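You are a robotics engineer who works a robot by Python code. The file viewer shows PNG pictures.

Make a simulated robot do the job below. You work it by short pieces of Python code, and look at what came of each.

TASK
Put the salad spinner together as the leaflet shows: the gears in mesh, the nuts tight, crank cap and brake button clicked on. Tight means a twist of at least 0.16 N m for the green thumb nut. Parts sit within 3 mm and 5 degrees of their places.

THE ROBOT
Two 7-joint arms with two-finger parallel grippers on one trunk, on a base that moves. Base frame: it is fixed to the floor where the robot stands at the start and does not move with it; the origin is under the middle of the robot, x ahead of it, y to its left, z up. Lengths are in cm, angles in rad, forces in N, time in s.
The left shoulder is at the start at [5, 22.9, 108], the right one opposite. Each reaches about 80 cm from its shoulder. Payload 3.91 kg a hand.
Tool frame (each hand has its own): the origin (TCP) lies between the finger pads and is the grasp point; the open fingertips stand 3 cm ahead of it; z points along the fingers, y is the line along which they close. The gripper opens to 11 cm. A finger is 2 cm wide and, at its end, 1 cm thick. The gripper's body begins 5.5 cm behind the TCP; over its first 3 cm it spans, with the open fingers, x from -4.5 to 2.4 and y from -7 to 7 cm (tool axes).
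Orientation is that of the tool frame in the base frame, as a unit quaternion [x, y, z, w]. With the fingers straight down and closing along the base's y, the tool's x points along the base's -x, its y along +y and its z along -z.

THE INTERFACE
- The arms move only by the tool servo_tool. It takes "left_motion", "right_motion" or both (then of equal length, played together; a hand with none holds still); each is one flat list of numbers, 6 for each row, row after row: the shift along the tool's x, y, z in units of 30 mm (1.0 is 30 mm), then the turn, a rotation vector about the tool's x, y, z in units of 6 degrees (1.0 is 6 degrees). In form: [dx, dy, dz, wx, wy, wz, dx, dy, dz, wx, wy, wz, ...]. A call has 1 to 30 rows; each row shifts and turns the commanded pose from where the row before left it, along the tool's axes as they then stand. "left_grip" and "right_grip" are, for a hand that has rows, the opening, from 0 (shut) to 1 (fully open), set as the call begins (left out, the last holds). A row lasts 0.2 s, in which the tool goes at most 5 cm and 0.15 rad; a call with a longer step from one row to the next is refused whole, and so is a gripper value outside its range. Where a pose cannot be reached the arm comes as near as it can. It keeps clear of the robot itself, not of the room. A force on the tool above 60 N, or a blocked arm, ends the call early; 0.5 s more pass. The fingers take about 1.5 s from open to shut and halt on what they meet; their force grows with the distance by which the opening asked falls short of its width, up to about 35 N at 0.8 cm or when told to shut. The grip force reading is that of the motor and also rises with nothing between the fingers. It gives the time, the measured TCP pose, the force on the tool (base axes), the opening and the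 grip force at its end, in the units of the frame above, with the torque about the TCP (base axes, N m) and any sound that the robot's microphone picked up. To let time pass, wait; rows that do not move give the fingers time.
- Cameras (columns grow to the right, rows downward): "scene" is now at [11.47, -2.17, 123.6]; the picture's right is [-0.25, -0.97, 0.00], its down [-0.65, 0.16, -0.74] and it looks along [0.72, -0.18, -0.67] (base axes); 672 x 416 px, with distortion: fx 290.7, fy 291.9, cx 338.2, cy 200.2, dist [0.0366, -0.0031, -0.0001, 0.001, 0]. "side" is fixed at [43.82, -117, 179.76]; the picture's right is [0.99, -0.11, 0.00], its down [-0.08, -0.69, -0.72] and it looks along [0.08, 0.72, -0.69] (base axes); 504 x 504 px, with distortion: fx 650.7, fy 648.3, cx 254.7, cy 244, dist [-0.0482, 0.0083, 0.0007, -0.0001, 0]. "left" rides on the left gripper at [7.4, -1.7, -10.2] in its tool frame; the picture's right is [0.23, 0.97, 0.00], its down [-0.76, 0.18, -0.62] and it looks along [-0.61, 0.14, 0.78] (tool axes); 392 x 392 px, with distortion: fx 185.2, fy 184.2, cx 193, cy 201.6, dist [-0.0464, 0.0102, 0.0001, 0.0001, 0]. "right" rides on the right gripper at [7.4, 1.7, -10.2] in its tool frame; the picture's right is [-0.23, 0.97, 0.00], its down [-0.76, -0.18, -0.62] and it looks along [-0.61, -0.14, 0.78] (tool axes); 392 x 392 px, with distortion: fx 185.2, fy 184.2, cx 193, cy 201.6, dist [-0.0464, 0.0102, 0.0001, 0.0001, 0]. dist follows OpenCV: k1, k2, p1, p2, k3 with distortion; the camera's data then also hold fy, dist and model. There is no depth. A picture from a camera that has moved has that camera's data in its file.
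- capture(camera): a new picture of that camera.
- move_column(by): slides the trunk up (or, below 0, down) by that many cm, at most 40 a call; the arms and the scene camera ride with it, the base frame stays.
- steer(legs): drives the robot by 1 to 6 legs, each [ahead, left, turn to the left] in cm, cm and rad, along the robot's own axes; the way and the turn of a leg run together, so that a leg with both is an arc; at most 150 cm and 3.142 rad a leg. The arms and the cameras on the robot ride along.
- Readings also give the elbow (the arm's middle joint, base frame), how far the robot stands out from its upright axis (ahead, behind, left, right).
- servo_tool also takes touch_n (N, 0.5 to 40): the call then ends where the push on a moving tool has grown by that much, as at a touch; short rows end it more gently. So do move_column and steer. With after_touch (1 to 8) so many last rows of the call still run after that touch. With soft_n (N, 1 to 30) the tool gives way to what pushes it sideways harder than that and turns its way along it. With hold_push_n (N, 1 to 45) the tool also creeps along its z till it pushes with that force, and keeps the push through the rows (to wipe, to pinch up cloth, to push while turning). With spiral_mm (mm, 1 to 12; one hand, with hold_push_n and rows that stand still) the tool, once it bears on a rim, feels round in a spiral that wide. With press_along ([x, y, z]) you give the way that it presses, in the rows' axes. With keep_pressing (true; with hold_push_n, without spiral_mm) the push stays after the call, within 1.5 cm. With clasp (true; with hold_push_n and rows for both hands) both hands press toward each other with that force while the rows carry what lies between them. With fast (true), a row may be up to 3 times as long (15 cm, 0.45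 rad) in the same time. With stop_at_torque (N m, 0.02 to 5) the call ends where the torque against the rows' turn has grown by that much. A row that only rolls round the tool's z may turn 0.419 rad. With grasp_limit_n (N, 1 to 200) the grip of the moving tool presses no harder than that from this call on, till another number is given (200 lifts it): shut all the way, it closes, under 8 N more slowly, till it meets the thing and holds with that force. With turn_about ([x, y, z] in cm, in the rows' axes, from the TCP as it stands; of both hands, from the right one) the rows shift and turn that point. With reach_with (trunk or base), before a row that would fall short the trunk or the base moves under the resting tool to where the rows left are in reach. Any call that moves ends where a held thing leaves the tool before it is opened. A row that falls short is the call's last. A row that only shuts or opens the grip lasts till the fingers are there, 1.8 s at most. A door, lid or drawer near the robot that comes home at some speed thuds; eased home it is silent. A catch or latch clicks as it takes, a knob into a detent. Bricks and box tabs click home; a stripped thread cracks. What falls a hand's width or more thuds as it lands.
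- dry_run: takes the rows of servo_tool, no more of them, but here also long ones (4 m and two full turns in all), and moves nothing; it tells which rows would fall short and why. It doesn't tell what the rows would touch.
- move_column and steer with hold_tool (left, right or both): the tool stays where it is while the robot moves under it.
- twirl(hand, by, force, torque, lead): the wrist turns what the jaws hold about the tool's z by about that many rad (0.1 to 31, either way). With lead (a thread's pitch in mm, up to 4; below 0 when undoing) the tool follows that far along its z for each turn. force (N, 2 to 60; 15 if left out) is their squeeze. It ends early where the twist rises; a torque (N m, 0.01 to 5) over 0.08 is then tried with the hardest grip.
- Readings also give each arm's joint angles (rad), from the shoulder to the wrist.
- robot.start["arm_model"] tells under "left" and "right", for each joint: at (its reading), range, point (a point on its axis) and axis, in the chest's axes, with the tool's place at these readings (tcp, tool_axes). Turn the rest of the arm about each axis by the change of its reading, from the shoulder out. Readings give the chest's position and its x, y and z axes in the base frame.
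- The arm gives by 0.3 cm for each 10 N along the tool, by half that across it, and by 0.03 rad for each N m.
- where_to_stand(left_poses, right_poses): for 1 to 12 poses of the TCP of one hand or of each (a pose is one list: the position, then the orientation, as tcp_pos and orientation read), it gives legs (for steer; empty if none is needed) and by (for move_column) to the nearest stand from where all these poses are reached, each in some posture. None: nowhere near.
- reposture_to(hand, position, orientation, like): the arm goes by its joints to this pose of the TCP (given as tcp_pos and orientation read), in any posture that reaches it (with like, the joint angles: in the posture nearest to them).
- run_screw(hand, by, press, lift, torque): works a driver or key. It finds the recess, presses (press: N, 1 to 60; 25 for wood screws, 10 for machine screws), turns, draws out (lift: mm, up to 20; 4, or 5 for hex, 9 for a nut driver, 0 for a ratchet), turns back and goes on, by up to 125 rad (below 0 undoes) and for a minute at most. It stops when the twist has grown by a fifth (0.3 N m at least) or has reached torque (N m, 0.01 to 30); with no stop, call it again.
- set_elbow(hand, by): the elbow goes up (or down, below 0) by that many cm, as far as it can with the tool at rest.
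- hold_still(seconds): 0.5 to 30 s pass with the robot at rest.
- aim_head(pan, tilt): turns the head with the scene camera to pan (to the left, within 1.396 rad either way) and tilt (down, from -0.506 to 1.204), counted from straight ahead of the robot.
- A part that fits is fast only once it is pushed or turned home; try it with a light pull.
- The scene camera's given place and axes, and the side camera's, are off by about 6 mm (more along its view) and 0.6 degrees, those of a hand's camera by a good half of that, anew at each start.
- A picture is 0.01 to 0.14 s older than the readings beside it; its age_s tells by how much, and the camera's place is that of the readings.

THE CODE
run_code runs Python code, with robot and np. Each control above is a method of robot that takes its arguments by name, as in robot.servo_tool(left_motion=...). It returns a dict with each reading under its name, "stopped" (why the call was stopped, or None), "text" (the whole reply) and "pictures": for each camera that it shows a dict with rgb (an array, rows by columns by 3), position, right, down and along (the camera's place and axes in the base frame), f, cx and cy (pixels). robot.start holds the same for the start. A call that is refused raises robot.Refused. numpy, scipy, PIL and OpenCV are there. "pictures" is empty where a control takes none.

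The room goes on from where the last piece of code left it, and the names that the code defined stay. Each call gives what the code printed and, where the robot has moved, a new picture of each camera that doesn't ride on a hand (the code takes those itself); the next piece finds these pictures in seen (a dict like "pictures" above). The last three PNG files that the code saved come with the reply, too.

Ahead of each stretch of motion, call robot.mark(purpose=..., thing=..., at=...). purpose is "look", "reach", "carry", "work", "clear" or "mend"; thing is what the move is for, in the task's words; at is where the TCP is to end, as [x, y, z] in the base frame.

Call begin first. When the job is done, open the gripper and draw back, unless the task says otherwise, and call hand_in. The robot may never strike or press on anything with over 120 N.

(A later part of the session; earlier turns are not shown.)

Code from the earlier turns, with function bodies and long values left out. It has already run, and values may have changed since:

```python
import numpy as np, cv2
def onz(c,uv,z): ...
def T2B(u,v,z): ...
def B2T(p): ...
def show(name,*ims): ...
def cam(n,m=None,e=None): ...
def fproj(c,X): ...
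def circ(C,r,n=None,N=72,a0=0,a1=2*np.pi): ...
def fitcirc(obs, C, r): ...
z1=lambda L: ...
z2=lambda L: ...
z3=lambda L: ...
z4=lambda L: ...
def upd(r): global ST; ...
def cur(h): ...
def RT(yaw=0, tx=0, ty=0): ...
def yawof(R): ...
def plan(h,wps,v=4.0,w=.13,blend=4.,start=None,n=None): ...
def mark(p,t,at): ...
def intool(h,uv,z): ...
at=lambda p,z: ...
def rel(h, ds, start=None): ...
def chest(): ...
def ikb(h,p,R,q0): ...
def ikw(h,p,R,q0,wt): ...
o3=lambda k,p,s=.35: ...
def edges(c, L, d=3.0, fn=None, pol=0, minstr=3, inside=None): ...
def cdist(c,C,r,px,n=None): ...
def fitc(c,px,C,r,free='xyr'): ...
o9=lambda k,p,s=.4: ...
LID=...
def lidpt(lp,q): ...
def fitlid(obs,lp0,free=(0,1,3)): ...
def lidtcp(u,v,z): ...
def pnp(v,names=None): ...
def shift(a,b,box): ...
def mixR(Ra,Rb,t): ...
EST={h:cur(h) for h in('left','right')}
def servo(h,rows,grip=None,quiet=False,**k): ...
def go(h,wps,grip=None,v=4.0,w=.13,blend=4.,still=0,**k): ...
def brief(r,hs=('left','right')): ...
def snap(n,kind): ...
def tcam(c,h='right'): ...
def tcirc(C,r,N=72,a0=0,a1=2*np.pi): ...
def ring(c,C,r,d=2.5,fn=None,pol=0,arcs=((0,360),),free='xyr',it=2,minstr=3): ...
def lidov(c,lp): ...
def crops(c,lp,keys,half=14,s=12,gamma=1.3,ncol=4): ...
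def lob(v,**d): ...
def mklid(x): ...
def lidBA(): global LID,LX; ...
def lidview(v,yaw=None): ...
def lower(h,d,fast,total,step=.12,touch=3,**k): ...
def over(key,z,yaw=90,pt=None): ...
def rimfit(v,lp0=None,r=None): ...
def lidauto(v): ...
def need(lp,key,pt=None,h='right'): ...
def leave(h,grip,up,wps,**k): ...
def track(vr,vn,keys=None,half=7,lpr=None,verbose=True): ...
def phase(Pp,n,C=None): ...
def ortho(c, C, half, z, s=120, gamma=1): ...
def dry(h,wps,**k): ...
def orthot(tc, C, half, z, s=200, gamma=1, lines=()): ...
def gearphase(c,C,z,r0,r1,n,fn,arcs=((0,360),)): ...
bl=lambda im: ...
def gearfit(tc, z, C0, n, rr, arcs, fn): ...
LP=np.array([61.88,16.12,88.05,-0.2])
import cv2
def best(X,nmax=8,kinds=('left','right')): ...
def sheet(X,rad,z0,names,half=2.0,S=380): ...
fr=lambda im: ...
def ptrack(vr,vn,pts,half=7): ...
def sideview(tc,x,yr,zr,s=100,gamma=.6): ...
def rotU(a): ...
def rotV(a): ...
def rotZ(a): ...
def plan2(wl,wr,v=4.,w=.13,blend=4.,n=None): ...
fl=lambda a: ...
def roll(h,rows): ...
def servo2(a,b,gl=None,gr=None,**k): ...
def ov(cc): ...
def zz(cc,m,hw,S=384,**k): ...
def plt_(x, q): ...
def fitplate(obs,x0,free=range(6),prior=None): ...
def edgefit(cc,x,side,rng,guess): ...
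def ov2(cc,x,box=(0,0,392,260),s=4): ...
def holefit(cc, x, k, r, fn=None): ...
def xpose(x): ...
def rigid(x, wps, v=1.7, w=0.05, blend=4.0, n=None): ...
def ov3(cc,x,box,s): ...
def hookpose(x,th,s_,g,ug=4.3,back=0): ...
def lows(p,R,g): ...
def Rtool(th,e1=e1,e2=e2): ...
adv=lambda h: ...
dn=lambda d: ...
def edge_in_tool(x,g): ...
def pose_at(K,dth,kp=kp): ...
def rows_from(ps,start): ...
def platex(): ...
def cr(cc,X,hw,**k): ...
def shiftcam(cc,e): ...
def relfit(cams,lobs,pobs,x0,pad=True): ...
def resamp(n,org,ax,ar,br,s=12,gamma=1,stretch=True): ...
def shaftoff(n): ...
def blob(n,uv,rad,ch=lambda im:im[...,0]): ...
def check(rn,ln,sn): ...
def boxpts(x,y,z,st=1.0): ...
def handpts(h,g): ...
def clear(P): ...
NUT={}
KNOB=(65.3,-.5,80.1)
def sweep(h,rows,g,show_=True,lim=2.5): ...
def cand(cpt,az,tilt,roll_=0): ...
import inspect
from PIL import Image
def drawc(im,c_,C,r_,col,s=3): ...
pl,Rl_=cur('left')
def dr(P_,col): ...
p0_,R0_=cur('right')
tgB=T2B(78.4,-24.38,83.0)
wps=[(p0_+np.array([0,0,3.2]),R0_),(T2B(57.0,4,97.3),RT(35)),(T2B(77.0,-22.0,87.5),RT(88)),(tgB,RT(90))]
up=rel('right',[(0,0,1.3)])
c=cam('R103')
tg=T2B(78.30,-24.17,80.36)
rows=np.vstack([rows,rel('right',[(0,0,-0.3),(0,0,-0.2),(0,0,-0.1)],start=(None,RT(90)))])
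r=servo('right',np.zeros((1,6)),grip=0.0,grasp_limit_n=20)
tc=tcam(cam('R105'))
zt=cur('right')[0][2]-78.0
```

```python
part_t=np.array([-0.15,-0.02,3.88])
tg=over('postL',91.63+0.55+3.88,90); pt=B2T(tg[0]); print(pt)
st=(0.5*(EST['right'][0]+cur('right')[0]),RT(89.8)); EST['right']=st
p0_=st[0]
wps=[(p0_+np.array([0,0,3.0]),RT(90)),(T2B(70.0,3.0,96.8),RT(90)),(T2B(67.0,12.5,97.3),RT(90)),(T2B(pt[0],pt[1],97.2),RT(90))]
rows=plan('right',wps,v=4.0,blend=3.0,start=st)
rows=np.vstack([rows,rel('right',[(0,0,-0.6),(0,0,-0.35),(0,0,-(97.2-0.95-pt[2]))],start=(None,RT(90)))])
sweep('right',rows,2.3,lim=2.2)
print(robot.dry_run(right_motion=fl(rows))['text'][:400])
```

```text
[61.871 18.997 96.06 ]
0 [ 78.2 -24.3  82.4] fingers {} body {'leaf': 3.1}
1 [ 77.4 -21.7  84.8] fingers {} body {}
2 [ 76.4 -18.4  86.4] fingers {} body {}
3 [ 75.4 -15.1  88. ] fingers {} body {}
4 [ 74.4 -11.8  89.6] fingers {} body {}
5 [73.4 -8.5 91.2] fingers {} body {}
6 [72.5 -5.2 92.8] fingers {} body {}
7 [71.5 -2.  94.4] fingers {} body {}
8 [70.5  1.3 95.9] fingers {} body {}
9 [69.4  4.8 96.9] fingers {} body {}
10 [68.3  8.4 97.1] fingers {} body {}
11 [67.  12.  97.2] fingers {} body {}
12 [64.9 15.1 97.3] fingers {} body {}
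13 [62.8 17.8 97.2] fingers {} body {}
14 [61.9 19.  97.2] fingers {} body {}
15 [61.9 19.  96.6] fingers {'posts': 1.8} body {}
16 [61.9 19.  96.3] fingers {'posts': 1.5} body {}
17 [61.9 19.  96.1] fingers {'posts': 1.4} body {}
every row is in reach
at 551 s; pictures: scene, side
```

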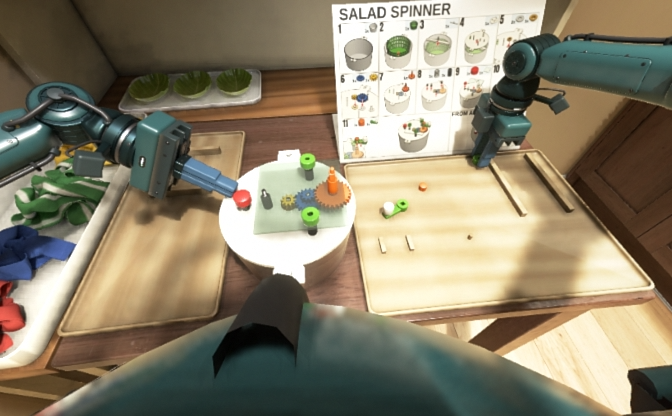

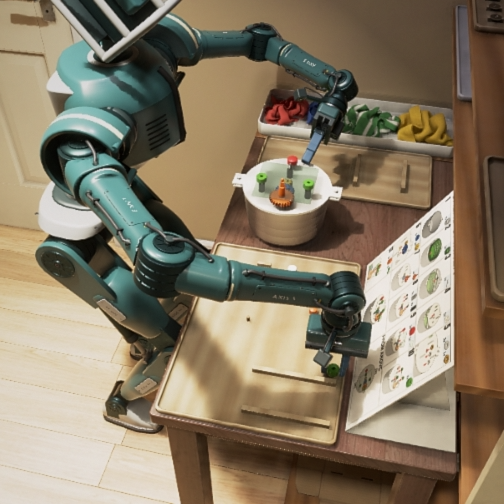

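```python
mark('carry','green thumb nut',tg[0])
r=servo('right',rows)
snap('R106','right'); snap('L44','left'); c=cam('R106')
show('a.png',crops(c,LP,['postL','shafttip','pinBtip','postNtip']))
Image.fromarray(cv2.resize(c['rgb'],None,fx=2.5,fy=2.5,interpolation=cv2.INTER_CUBIC)).save('r.png')
m=fproj(cam('L44'),lidpt(LP,LID['postLtip'])); print(m)
show('b.png',zz(cam('L44'),(m[0]-8,m[1]),32,S=800),zz(c,(192,170),40,S=600))
```

```text
right uvz [61.9  18.87 96.03] yaw 89.9 zdir [-0.002  0.001] F [-0.3 -0.6 -0.3] T [-0.02  0.02 -0.01] w 2.31 gf 19.8 q [ 1.88  0.11 -1.68  1.63  1.88 -1.48 -0.07]
  t 555.7 []
  est [61.88 18.96 96.05] meas-pred [ 0.03 -0.13 -0.03]
[144.39  119.138]
at 556 s; pictures: scene, side, a.png, r.png, b.png
```

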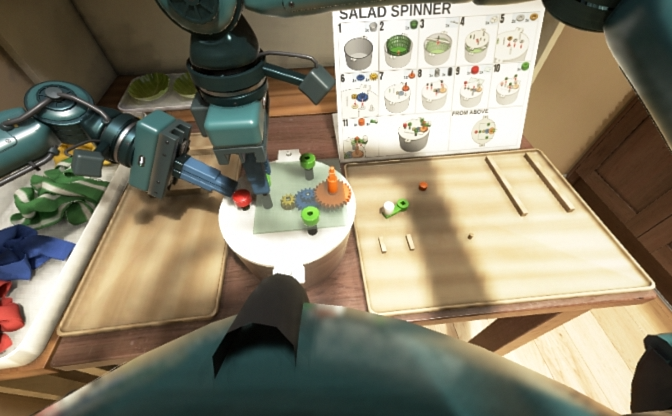

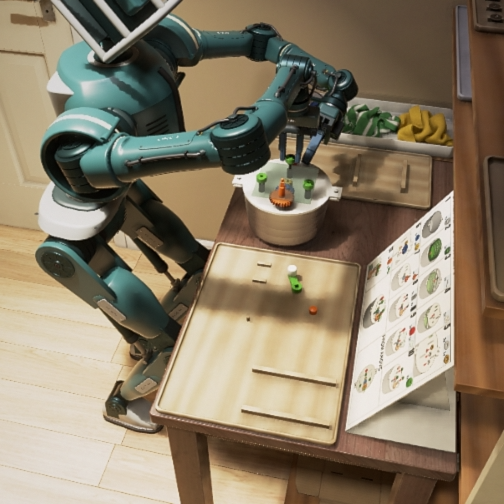

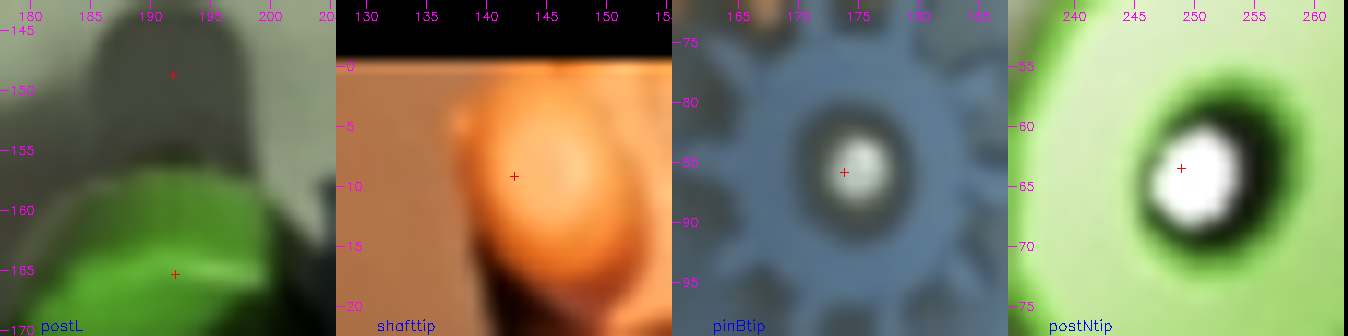

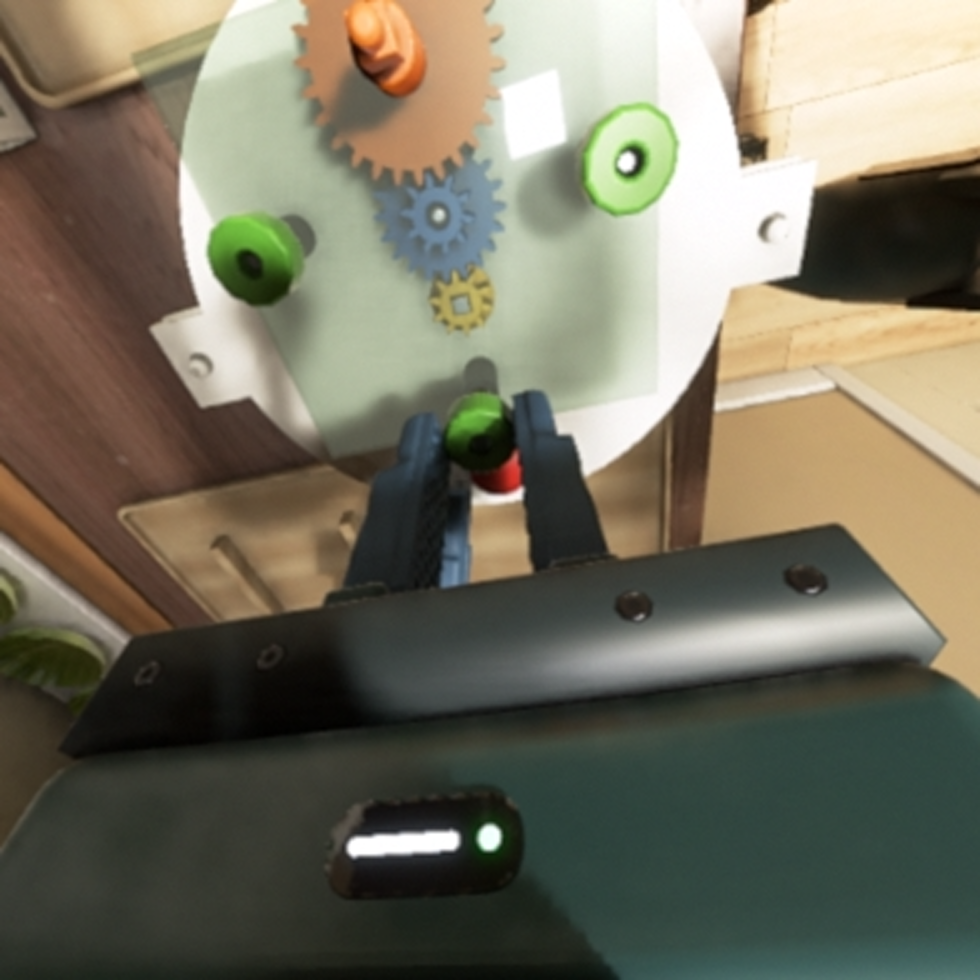

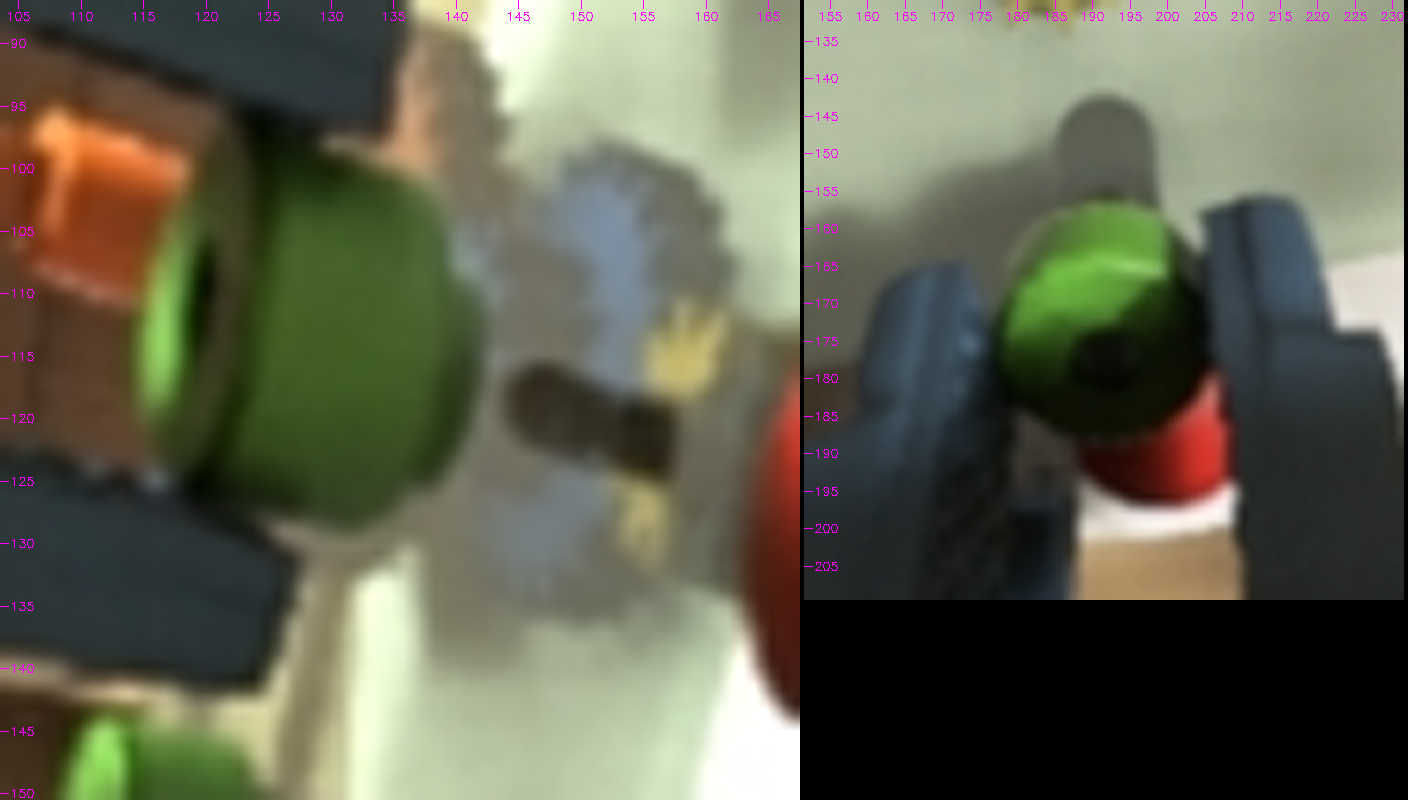

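```python
cl=cam('L44')
def onv(c_,uv,v0):
    P1=B2T(onz(c_,uv,80.)); P0=B2T(c_['position']); t_=(v0-P0[1])/(P1[1]-P0[1]); return P0+t_*(P1-P0)
nh=onv(cl,(119.6,110.2),19.05); ptp=onv(cl,(146,118.7),19.15); pb=onv(cl,(156,121.7),19.15)
print('nut hole',nh,'post tip',ptp,'post at plate',pb)
lob('R106',pinBtip=(174.9,85.7),postNtip=(250.0,64.2))
lp=lidview('R106'); print(lp)
tc=tcam(c)
for zt in (2.3,2.4,2.5,2.6):
    print(zt, np.round(onz(tc,(191.5,176.9),zt),3))
print(B2T(cur('right')[0]))
ims=[]
for n_ in ('R93','R99','R106'):
    c_=cam(n_); tc=tcam(c_)
    zt=B2T(c_['position'])[2]-10.2
    ims.append(orthot(tc,(0,0),1.5,zt-88.05,s=140,gamma=0.7,lines=[np.c_[0.62*np.cos(np.linspace(0,6.3,40)),0.62*np.sin(np.linspace(0,6.3,40))]]))
show('a.png',*ims)
```

```text
nut hole [61.81  19.05  93.695] post tip [61.817 19.15  91.499] post at plate [61.801 19.15  90.552]
R106 lid [61.832 16.129 88.008 -0.672] err 0.00
[61.832 16.129 88.008 -0.672]
2.3 [-0.047 -0.042  2.3  ]
2.4 [-0.107 -0.056  2.4  ]
2.5 [-0.166 -0.07   2.5  ]
2.6 [-0.226 -0.084  2.6  ]
[61.9   18.869 96.03 ]
at 556 s; pictures: a.png
```

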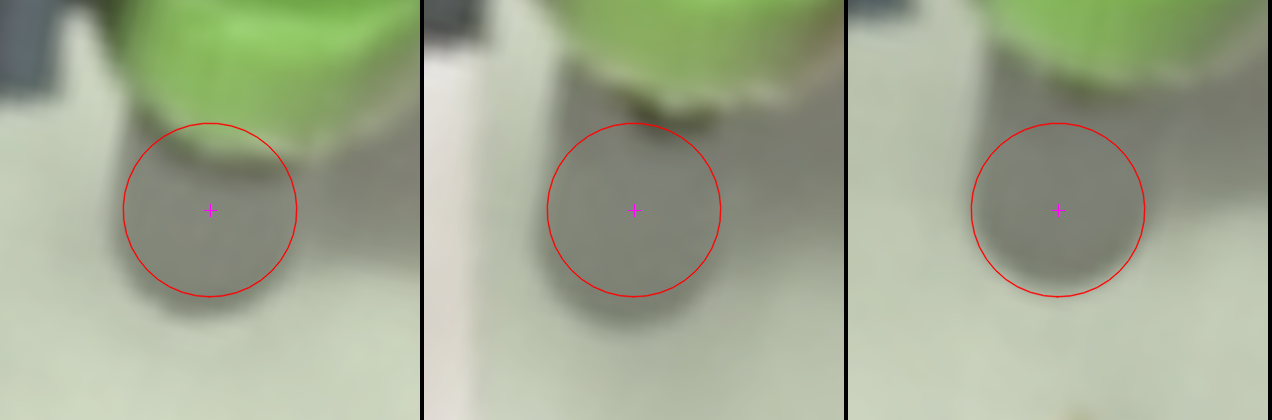

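```python
part_t=np.array([-0.07,-0.02,3.74])
mark('carry','green thumb nut',T2B(61.88,19.09,94.75))
rows=rel('right',[(0,0.12,-0.1),(0,0.07,-0.15),(0,0,-0.15)]+[(0,0,-0.1)]*12,start=EST['right'])
r=servo('right',rows,touch_n=3.5)
print(r['stopped'])
snap('R107','right'); snap('L45','left')
show('a.png',zz(cam('R107'),(192,170),40,S=600),zz(cam('L45'),(140,119),32,S=600))
```

```text
right uvz [61.83 19.04 94.85] yaw 89.9 zdir [-0.002  0.001] F [ 1.5  0.4 -0.5] T [-0.02 -0.05  0.01] w 2.31 gf 20.3 q [ 1.87  0.1  -1.7   1.64  1.87 -1.45 -0.07]
  t 559.0 ["stopped in row 14 (right hand): the force on the tool changed by as much as was asked; the commanded pose now lies on the row's line, as far along as the tool got"]
  est [61.83 19.04 94.85] meas-pred [-0.05 -0.11  0.4 ]
stopped in row 14 (right hand): the force on the tool changed by as much as was asked; the commanded pose now lies on the row's line, as far along as the tool got
at 559 s; pictures: scene, side, a.png
```

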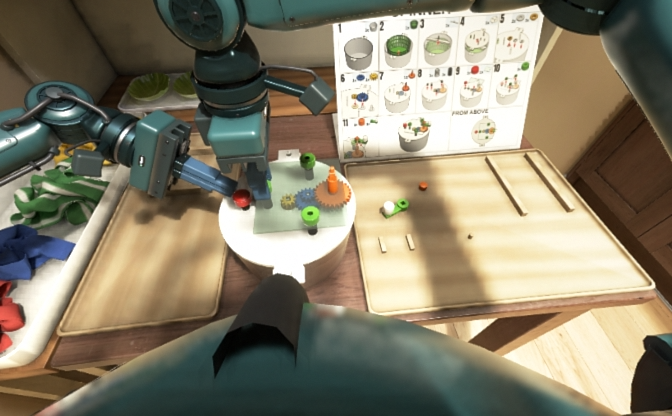

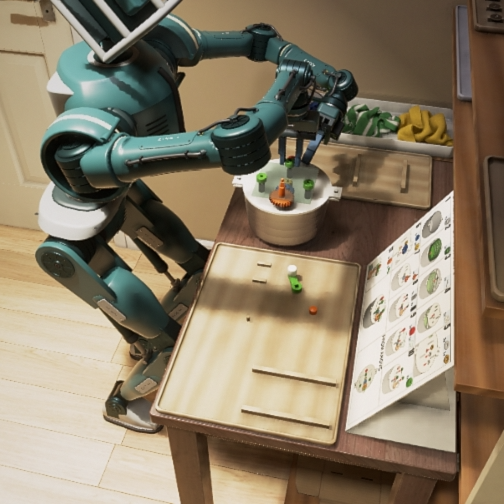

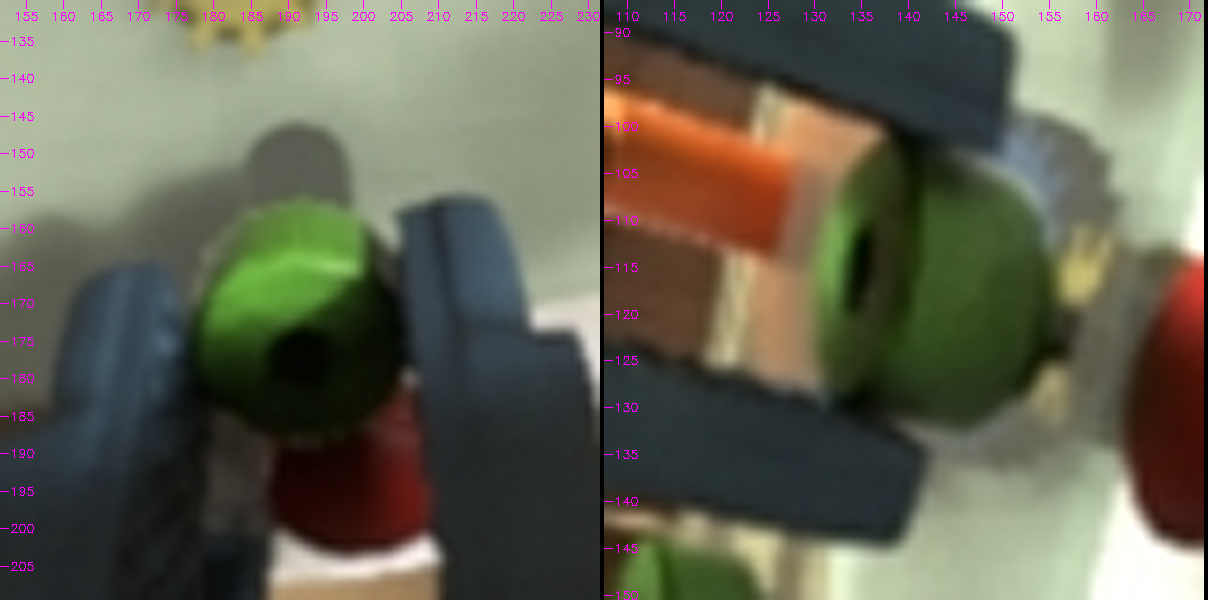

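```python
from scipy.spatial import cKDTree
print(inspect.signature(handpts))
f_,b_=handpts(3.7)[:2]
fl_,bl_=handpts(0.0)[:2]
pl,Rl_=cur('left')
Lp=np.vstack([fl_,bl_*np.array([1,-1,1])])@Rl_.T+pl
print(b_.min(0),b_.max(0))
kd=cKDTree(Lp)
for yw in range(180,-181,-30):
    Rp=np.vstack([f_,b_])@RT(yw).T+T2B(61.85,19.05,94.1)
    d_,i_=kd.query(Rp); j=d_.argmin(); print(yw,round(d_[j],1),np.round(B2T(Rp[j]),1))
```

```text
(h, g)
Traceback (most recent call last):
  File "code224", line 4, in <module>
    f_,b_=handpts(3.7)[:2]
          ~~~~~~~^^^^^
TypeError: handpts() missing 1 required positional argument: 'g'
at 559 s; pictures: none, as the robot has not moved
```

```python
f_,b_=handpts('right',3.7)[:2]
fl_,bl_=handpts('left',0.0)[:2]
Lp=np.vstack([fl_,bl_])@Rl_.T+pl
print(b_.min(0),b_.max(0))
kd=cKDTree(Lp)
for yw in range(180,-181,-30):
    Rp=np.vstack([f_,b_])@RT(yw).T+T2B(61.85,19.05,94.1)
    d_,i_=kd.query(Rp); j=d_.argmin(); print(yw,round(d_[j],1),np.round(B2T(Rp[j]),1))
```

```text
[ -4.5  -7.1 -28. ] [10.4  7.1 -5.5]
180 2.0 [62.8 21.9 91.1]
150 2.1 [62.4 22.  91.1]
120 2.3 [63.8 21.3 91.1]
90 3.4 [64.7 20.  91.1]
60 4.1 [60.7 20.8 91.1]
30 2.9 [61.3 22.  91.1]
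0 2.0 [62.8 21.9 91.1]
-30 2.1 [62.4 22.  91.1]
-60 2.3 [63.8 21.3 91.1]
-90 1.8 [ 65.8  29.4 103.6]
-120 2.5 [ 67.   28.1 103.6]
-150 2.9 [61.3 22.  91.1]
-180 2.0 [62.8 21.9 91.1]
at 559 s; pictures: none, as the robot has not moved
```

```python
mark('work','green thumb nut',T2B(61.85,19.05,94.2))
r=robot.twirl(hand='right',by=31,force=15,torque=0.21,lead=1.6)
upd(r); EST['right']=cur('right'); brief(r); print(r['stopped']); print(r['text'][-300:])
snap('R108','right'); snap('L46','left')
show('a.png',zz(cam('R108'),(192,170),40,S=600),zz(cam('L46'),(140,119),32,S=600))
```

```text
left uvz [65.33 26.51 90.38] yaw -10.6 zdir [-0.267 -0.842] F [-0.6 -0.7 10.4] T [-0.23  0.05  0.  ] w 0.0 gf 27.5 q [ 1.09  0.93 -1.19  1.67 -0.8   1.25 -2.69]
right uvz [61.83 19.06 94.6 ] yaw -99.8 zdir [-0.011  0.012] F [ 0.  -0.4 -0.3] T [-0.   -0.02  0.01] w 3.7 gf 0.1 q [ 2.25 -0.04 -2.13  1.63  2.34 -1.07  3.01]
  t 620.1 ['fingers rolled: 19.024', 'strokes: 7']
None
eft (down, up): [-29.9, 20.4]
robot x, y, heading: [26.34, 5.32, -0.321]
stands out: [52.6, 29.5, 53.6, 29.5]
chest position: [26.15, 5.24, 107.97]
chest axes: [[0.9499, -0.3125, 0.0008], [0.3125, 0.9499, 0.0003], [-0.0008, 0.0, 1.0]]
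head pan, tilt: [-0.119, 0.878]
fingers rolled: 19.024
strokes: 7
at 620 s; pictures: scene, side, a.png
```

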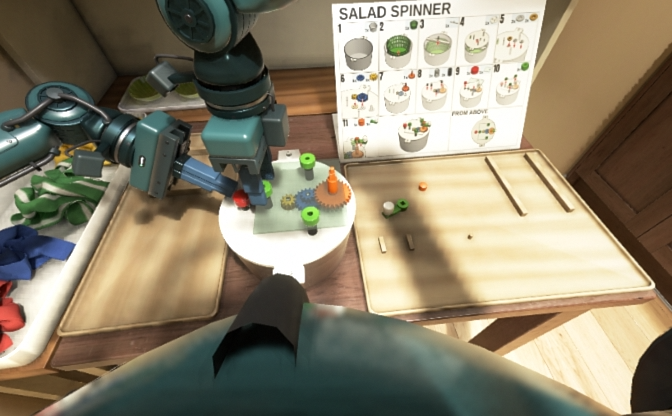

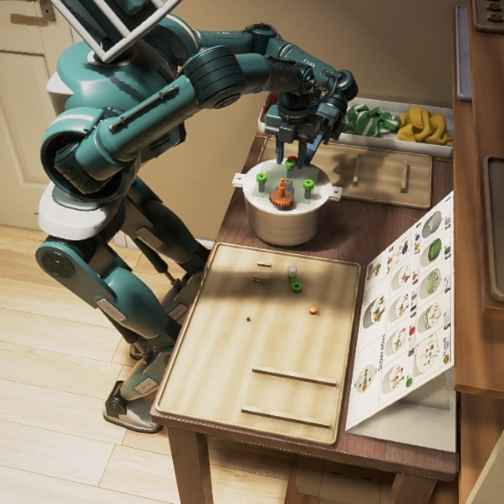

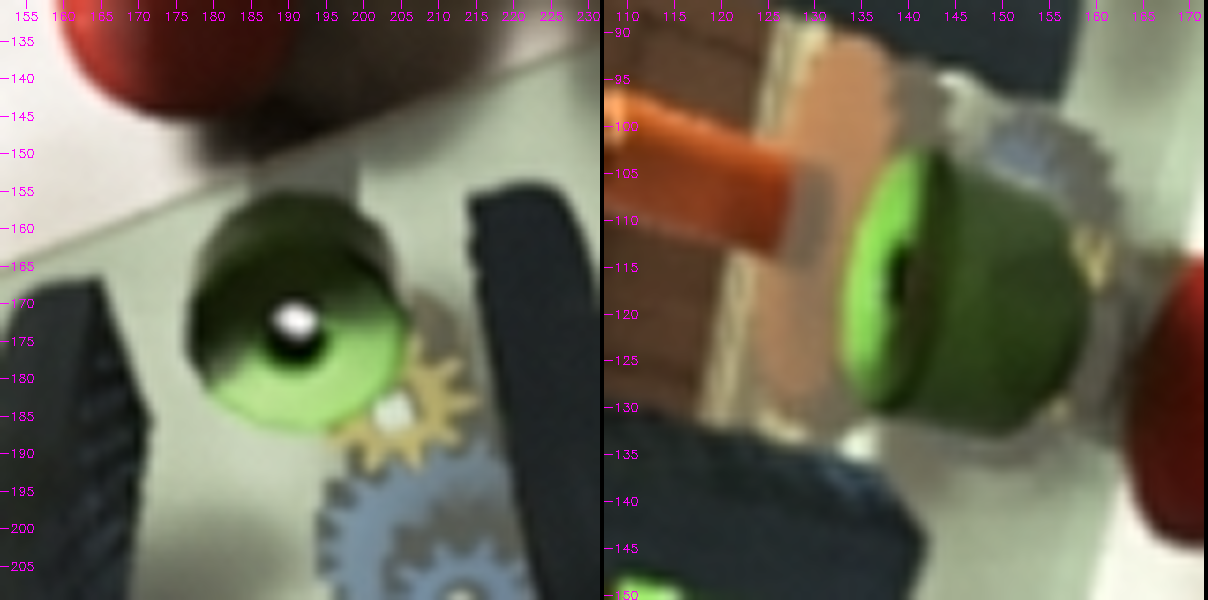

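```python
p_=B2T(cur('right')[0]); print(p_)
assert abs(p_[2]-94.6)<0.15 and abs(p_[1]-19.06)<0.2
mark('work','green thumb nut',T2B(61.85,19.05,94.15))
r=servo('right',rel('right',[(0,0,-0.3)]))
r=robot.twirl(hand='right',by=16,force=15,torque=0.21,lead=1.1)
upd(r); EST['right']=cur('right'); brief(r); print(r['stopped']); print(r['text'][-300:])
snap('R109','right'); snap('L47','left')
show('a.png',zz(cam('R109'),(192,170),40,S=600),zz(cam('L47'),(140,119),32,S=600))
```

```text
[61.827 19.055 94.6  ]
right uvz [61.86 19.06 94.23] yaw -99.8 zdir [-0.011  0.012] F [-0.5 -0.4  0.2] T [-0.01  0.03  0.03] w 3.7 gf 0.0 q [ 2.25 -0.04 -2.14  1.64  2.33 -1.06  3.01]
  t 620.7 []
  est [61.84 19.06 94.28] meas-pred [ 0.03  0.01 -0.07]
left uvz [65.35 26.51 90.38] yaw -10.6 zdir [-0.267 -0.842] F [-0.8 -1.   9.9] T [-0.21  0.05  0.02] w 0.0 gf 26.9 q [ 1.09  0.93 -1.19  1.67 -0.8   1.25 -2.69]
right uvz [61.66 19.07 94.27] yaw 49.3 zdir [-0.016  0.009] F [-0.4  0.7  0.5] T [-0.01 -0.03  0.  ] w 3.66 gf 0.1 q [ 1.57  0.1  -1.4   1.63  1.6  -1.73  0.68]
  t 663.0 ['fingers rolled: 6.999', 'strokes: 5', 'stopped: the twist at the wrist rose to the torque asked for']
the twist at the wrist rose to the torque asked for
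.32, -0.321]
stands out: [52.6, 29.5, 53.6, 29.5]
chest position: [26.16, 5.24, 107.97]
chest axes: [[0.9499, -0.3125, 0.0007], [0.3125, 0.9499, 0.0002], [-0.0008, 0.0, 1.0]]
head pan, tilt: [-0.119, 0.878]
fingers rolled: 6.999
strokes: 5
stopped: the twist at the wrist rose to the torque asked for
at 663 s; pictures: scene, side, a.png
```

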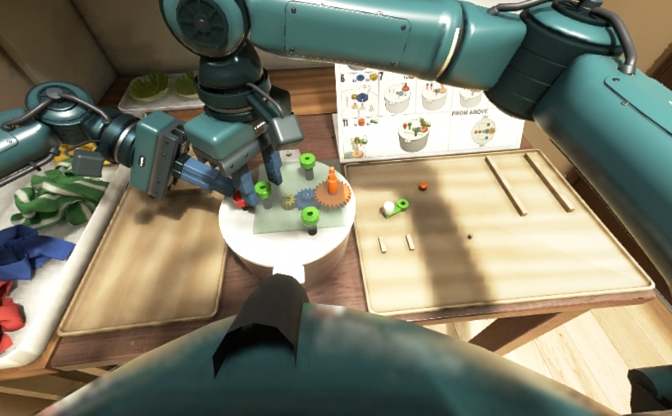

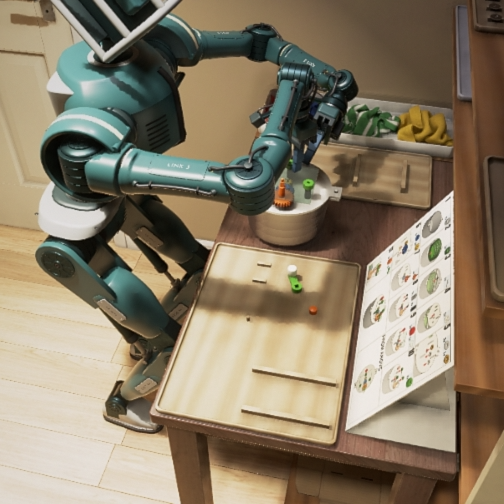

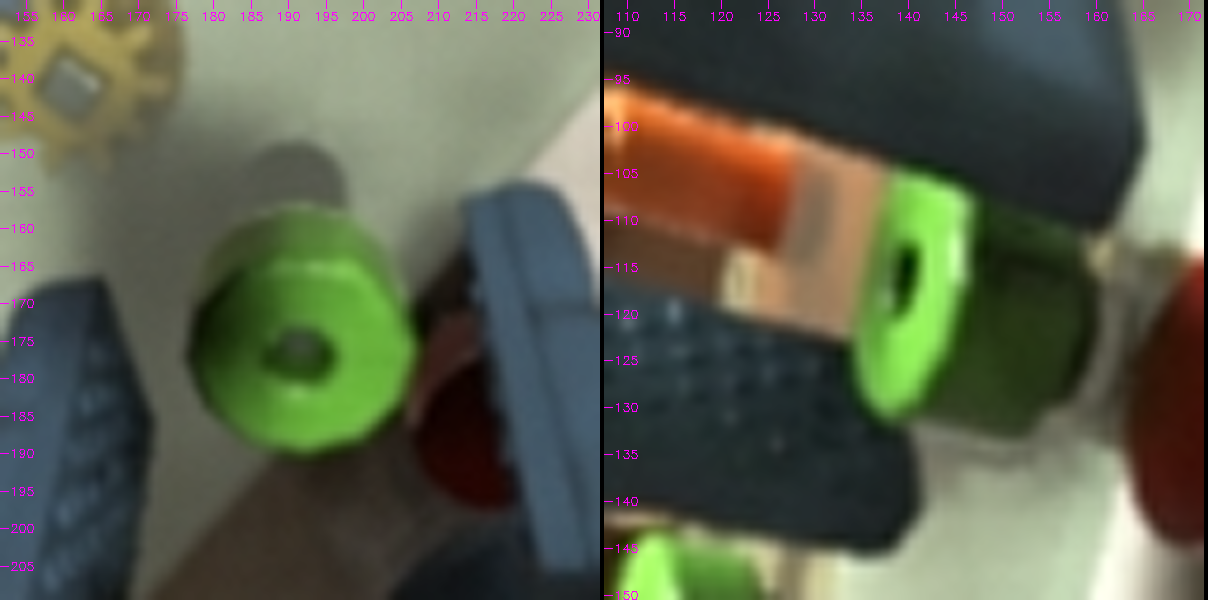

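```python
NUT['postL']=1.2
show('a.png',zz(cam('R103'),(105,160),50,S=660),zz(cam('R90'),(35,70),38,S=660))
show('b.png',ortho(cam('R87'),(66.5,-2.5),4.5,77.8,s=70),ortho(cam('R88'),(66.5,-2.5),4.5,77.8,s=70))
sh=B2T(lidpt(LP,LID['pinO'])); print(sh)
show('c.png',*[ortho(cam(n_),(sh[0],sh[1]),1.4,94.1,s=120,gamma=1.0) for n_ in ('R106','R107','R90','R109')])
```

```text
[61.857  9.561 88.05 ]
at 663 s; pictures: a.png, b.png, c.png
```

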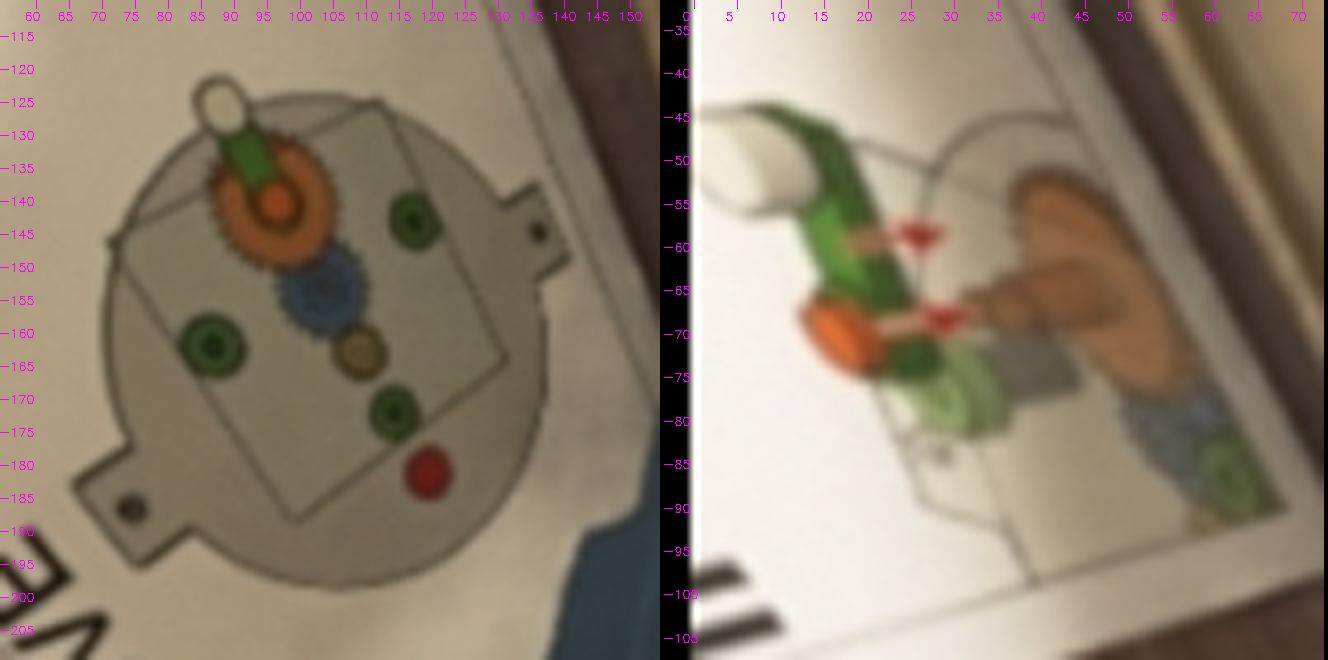

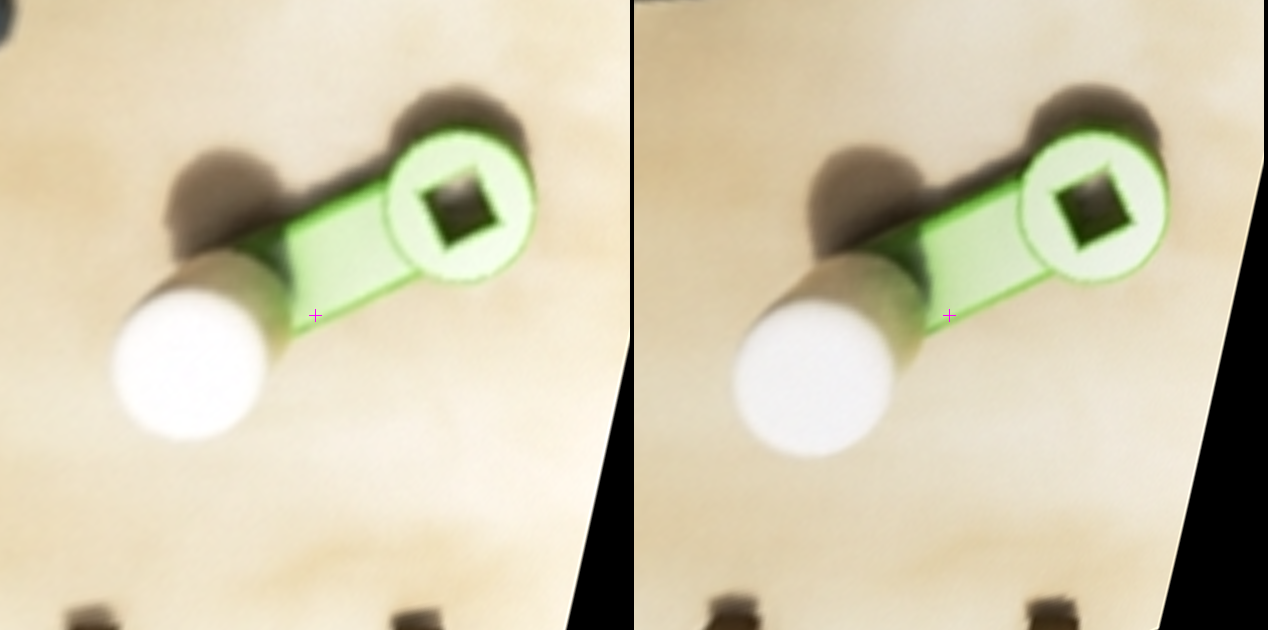

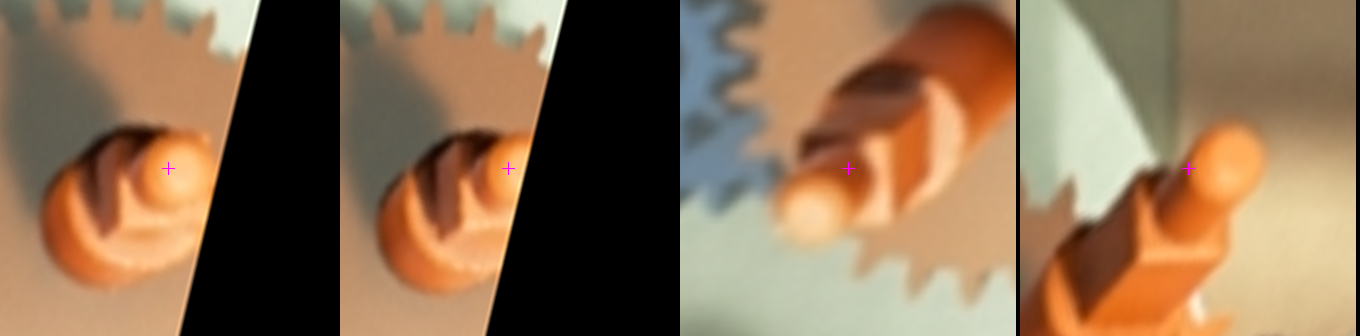

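```python
HUB=np.array([68.06,-4.57])
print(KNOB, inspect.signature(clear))
keep=EST['right']
for yw in (-65,-58,-50):
    print('yaw',yw)
    EST['right']=(T2B(HUB[0],HUB[1],88.0),RT(yw))
    rows=rel('right',[(0,0,-3),(0,0,-3),(0,0,-2.2)],start=EST['right'])
    sweep('right',rows,3.3,lim=2.5)
EST['right']=keep
f_,b_=handpts('right',3.3)[:2]
cb=b_[b_[:,0]>3.5]; print(cb.min(0),cb.max(0))
```

```text
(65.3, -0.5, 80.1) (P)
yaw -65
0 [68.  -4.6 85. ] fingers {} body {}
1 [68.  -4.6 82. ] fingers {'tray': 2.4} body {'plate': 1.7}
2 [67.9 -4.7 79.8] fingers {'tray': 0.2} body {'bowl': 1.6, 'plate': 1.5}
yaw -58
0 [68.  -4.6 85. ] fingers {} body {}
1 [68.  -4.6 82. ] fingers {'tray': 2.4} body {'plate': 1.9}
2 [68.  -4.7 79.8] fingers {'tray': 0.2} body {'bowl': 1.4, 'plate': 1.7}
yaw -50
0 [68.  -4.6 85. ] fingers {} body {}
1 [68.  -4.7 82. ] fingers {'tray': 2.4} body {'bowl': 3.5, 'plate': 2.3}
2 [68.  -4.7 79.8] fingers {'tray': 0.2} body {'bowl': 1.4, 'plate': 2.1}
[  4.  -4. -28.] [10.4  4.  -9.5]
at 663 s; pictures: none, as the robot has not moved
```

```python
p0_,R0_=cur('right'); EST['right']=(p0_,R0_)
tgK=T2B(HUB[0],HUB[1],83.0)
up=rel('right',[(0,0,1.3)])
wps=[(p0_+np.array([0,0,3.6]),R0_),(T2B(66.5,9.5,99.0),RT(10)),(T2B(68.0,-3.0,94.0),RT(-45)),(T2B(HUB[0],HUB[1],87.5),RT(-65)),(tgK,RT(-65))]
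rows=np.vstack([up,plan('right',wps,v=3.5,w=0.14,blend=3.0,start=(p0_+np.array([0,0,1.3]),R0_))])
print(len(rows)); sweep('right',rows,3.5,lim=2.6)
print(robot.dry_run(right_motion=fl(rows))['text'][:400])
```

```text
19
0 [61.7 19.1 95.6] fingers {'plate': 2.0, 'button': 1.9, 'posts': 0.7} body {}
1 [61.7 18.9 97.2] fingers {'posts': 2.3} body {}
2 [62.5 17.5 98. ] fingers {} body {}
3 [63.4 15.7 98.3] fingers {} body {}
4 [64.3 13.8 98.5] fingers {'shaft': 2.5} body {}
5 [65.3 11.9 98.7] fingers {'shaft': 2.5} body {}
6 [66.1 10.  98.7] fingers {} body {}
7 [66.6  8.2 98.4] fingers {} body {}
8 [66.9  6.4 97.8] fingers {} body {}
9 [67.1  4.7 97.1] fingers {} body {}
10 [67.3  2.9 96.4] fingers {} body {}
11 [67.5  1.1 95.7] fingers {} body {}
12 [67.7 -0.6 94.9] fingers {} body {}
13 [67.9 -2.1 94. ] fingers {} body {}
14 [68.  -3.3 92.3] fingers {} body {}
15 [68.  -4.  89.8] fingers {} body {}
16 [68.1 -4.4 87.4] fingers {} body {}
17 [68.1 -4.6 84.4] fingers {} body {'plate': 3.6}
18 [68.1 -4.6 83. ] fingers {} body {'plate': 2.4}
every row is in reach
at 663 s; pictures: scene, side
```

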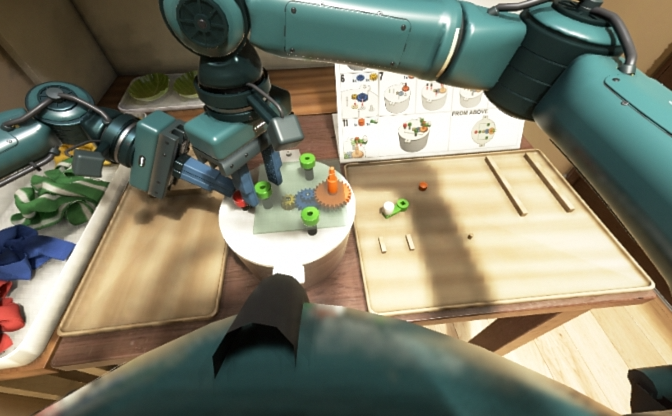

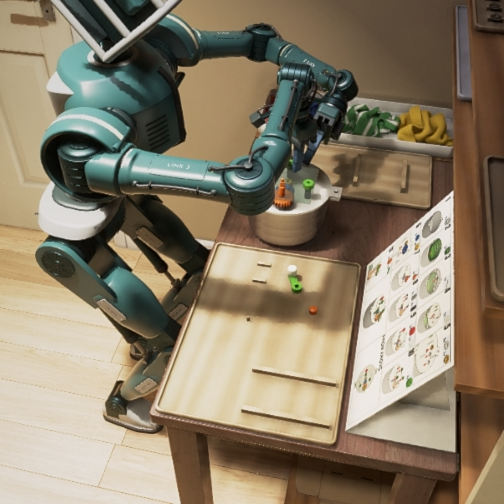

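```python
mark('reach','green crank',tgK)
r=servo('right',rows,grip=3.4)
snap('R110','right'); snap('L48','left'); c=cam('R110')
show('a.png',ortho(c,(HUB[0],HUB[1]),3,77.8,s=100),cv2.resize(c['rgb'],(600,600)),cv2.resize(cam('L48')['rgb'],(600,600)))
```

```text
right uvz [68.22 -4.54 82.91] yaw -65.1 zdir [-0.006  0.002] F [ 0.3 -0.6 -0.7] T [0.   0.   0.03] w 3.34 gf 0.2 q [ 1.43  0.76 -1.58  1.81  1.45 -1.5   2.19]
  t 667.3 []
  est [68.11 -4.56 82.97] meas-pred [ 0.16  0.03 -0.09]
at 667 s; pictures: scene, side, a.png
```

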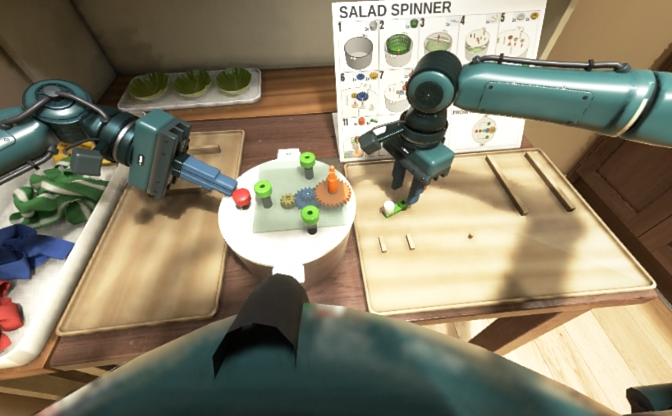

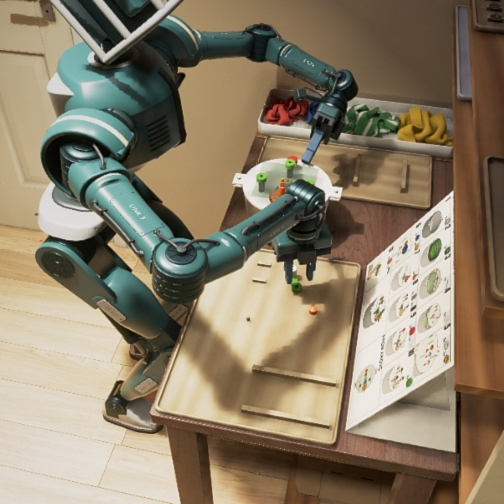

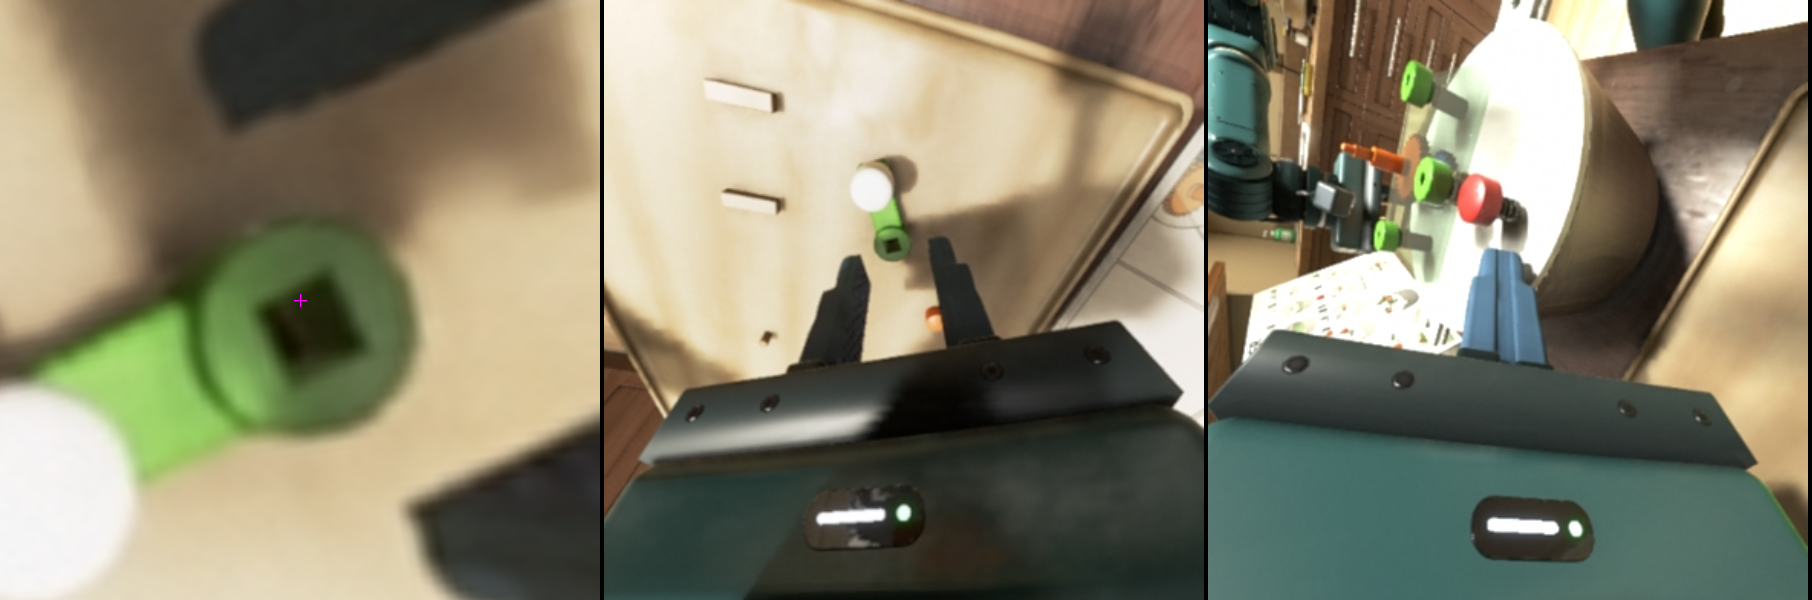

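```python
st=(0.5*(EST['right'][0]+cur('right')[0]),EST['right'][1]); EST['right']=st
tg=T2B(67.79,-4.69,79.92)
mark('reach','green crank',tg)
rows=plan('right',[(tg+np.array([0,0,0.5]),RT(-65))],v=0.9,start=st)
rows=np.vstack([rows,rel('right',[(0,0,-0.3),(0,0,-0.2)],start=(None,RT(-65)))])
r=servo('right',rows,touch_n=4)
if r['stopped'] is None:
    r=servo('right',np.zeros((1,6)),grip=0.0,grasp_limit_n=25)
snap('R111','right')
tc=tcam(cam('R111')); zt=cur('right')[0][2]-77.8; print(zt)
show('a.png',orthot(tc,(0.8,0),2.2,zt,s=150,gamma=0.8),zz(cam('R111'),(188,150),60,S=660))
```

```text
right uvz [67.84 -4.54 80.  ] yaw -65.1 zdir [-0.006  0.002] F [ 0.5 -0.6  0.3] T [-0.01 -0.   -0.02] w 3.34 gf 0.0 q [ 1.38  0.76 -1.6   1.8   1.4  -1.45  2.19]
  t 669.3 []
  est [67.81 -4.65 79.94] meas-pred [0.05 0.15 0.08]
right uvz [67.83 -4.56 80.01] yaw -64.9 zdir [-0.004  0.002] F [ 1.  -0.6  1.6] T [ 0.01 -0.02 -0.01] w 2.08 gf 20.9 q [ 1.38  0.76 -1.6   1.8   1.4  -1.45  2.19]
  t 670.4 []
  est [67.81 -4.65 79.94] meas-pred [0.02 0.09 0.07]
2.210000000000008
at 670 s; pictures: scene, side, a.png
```

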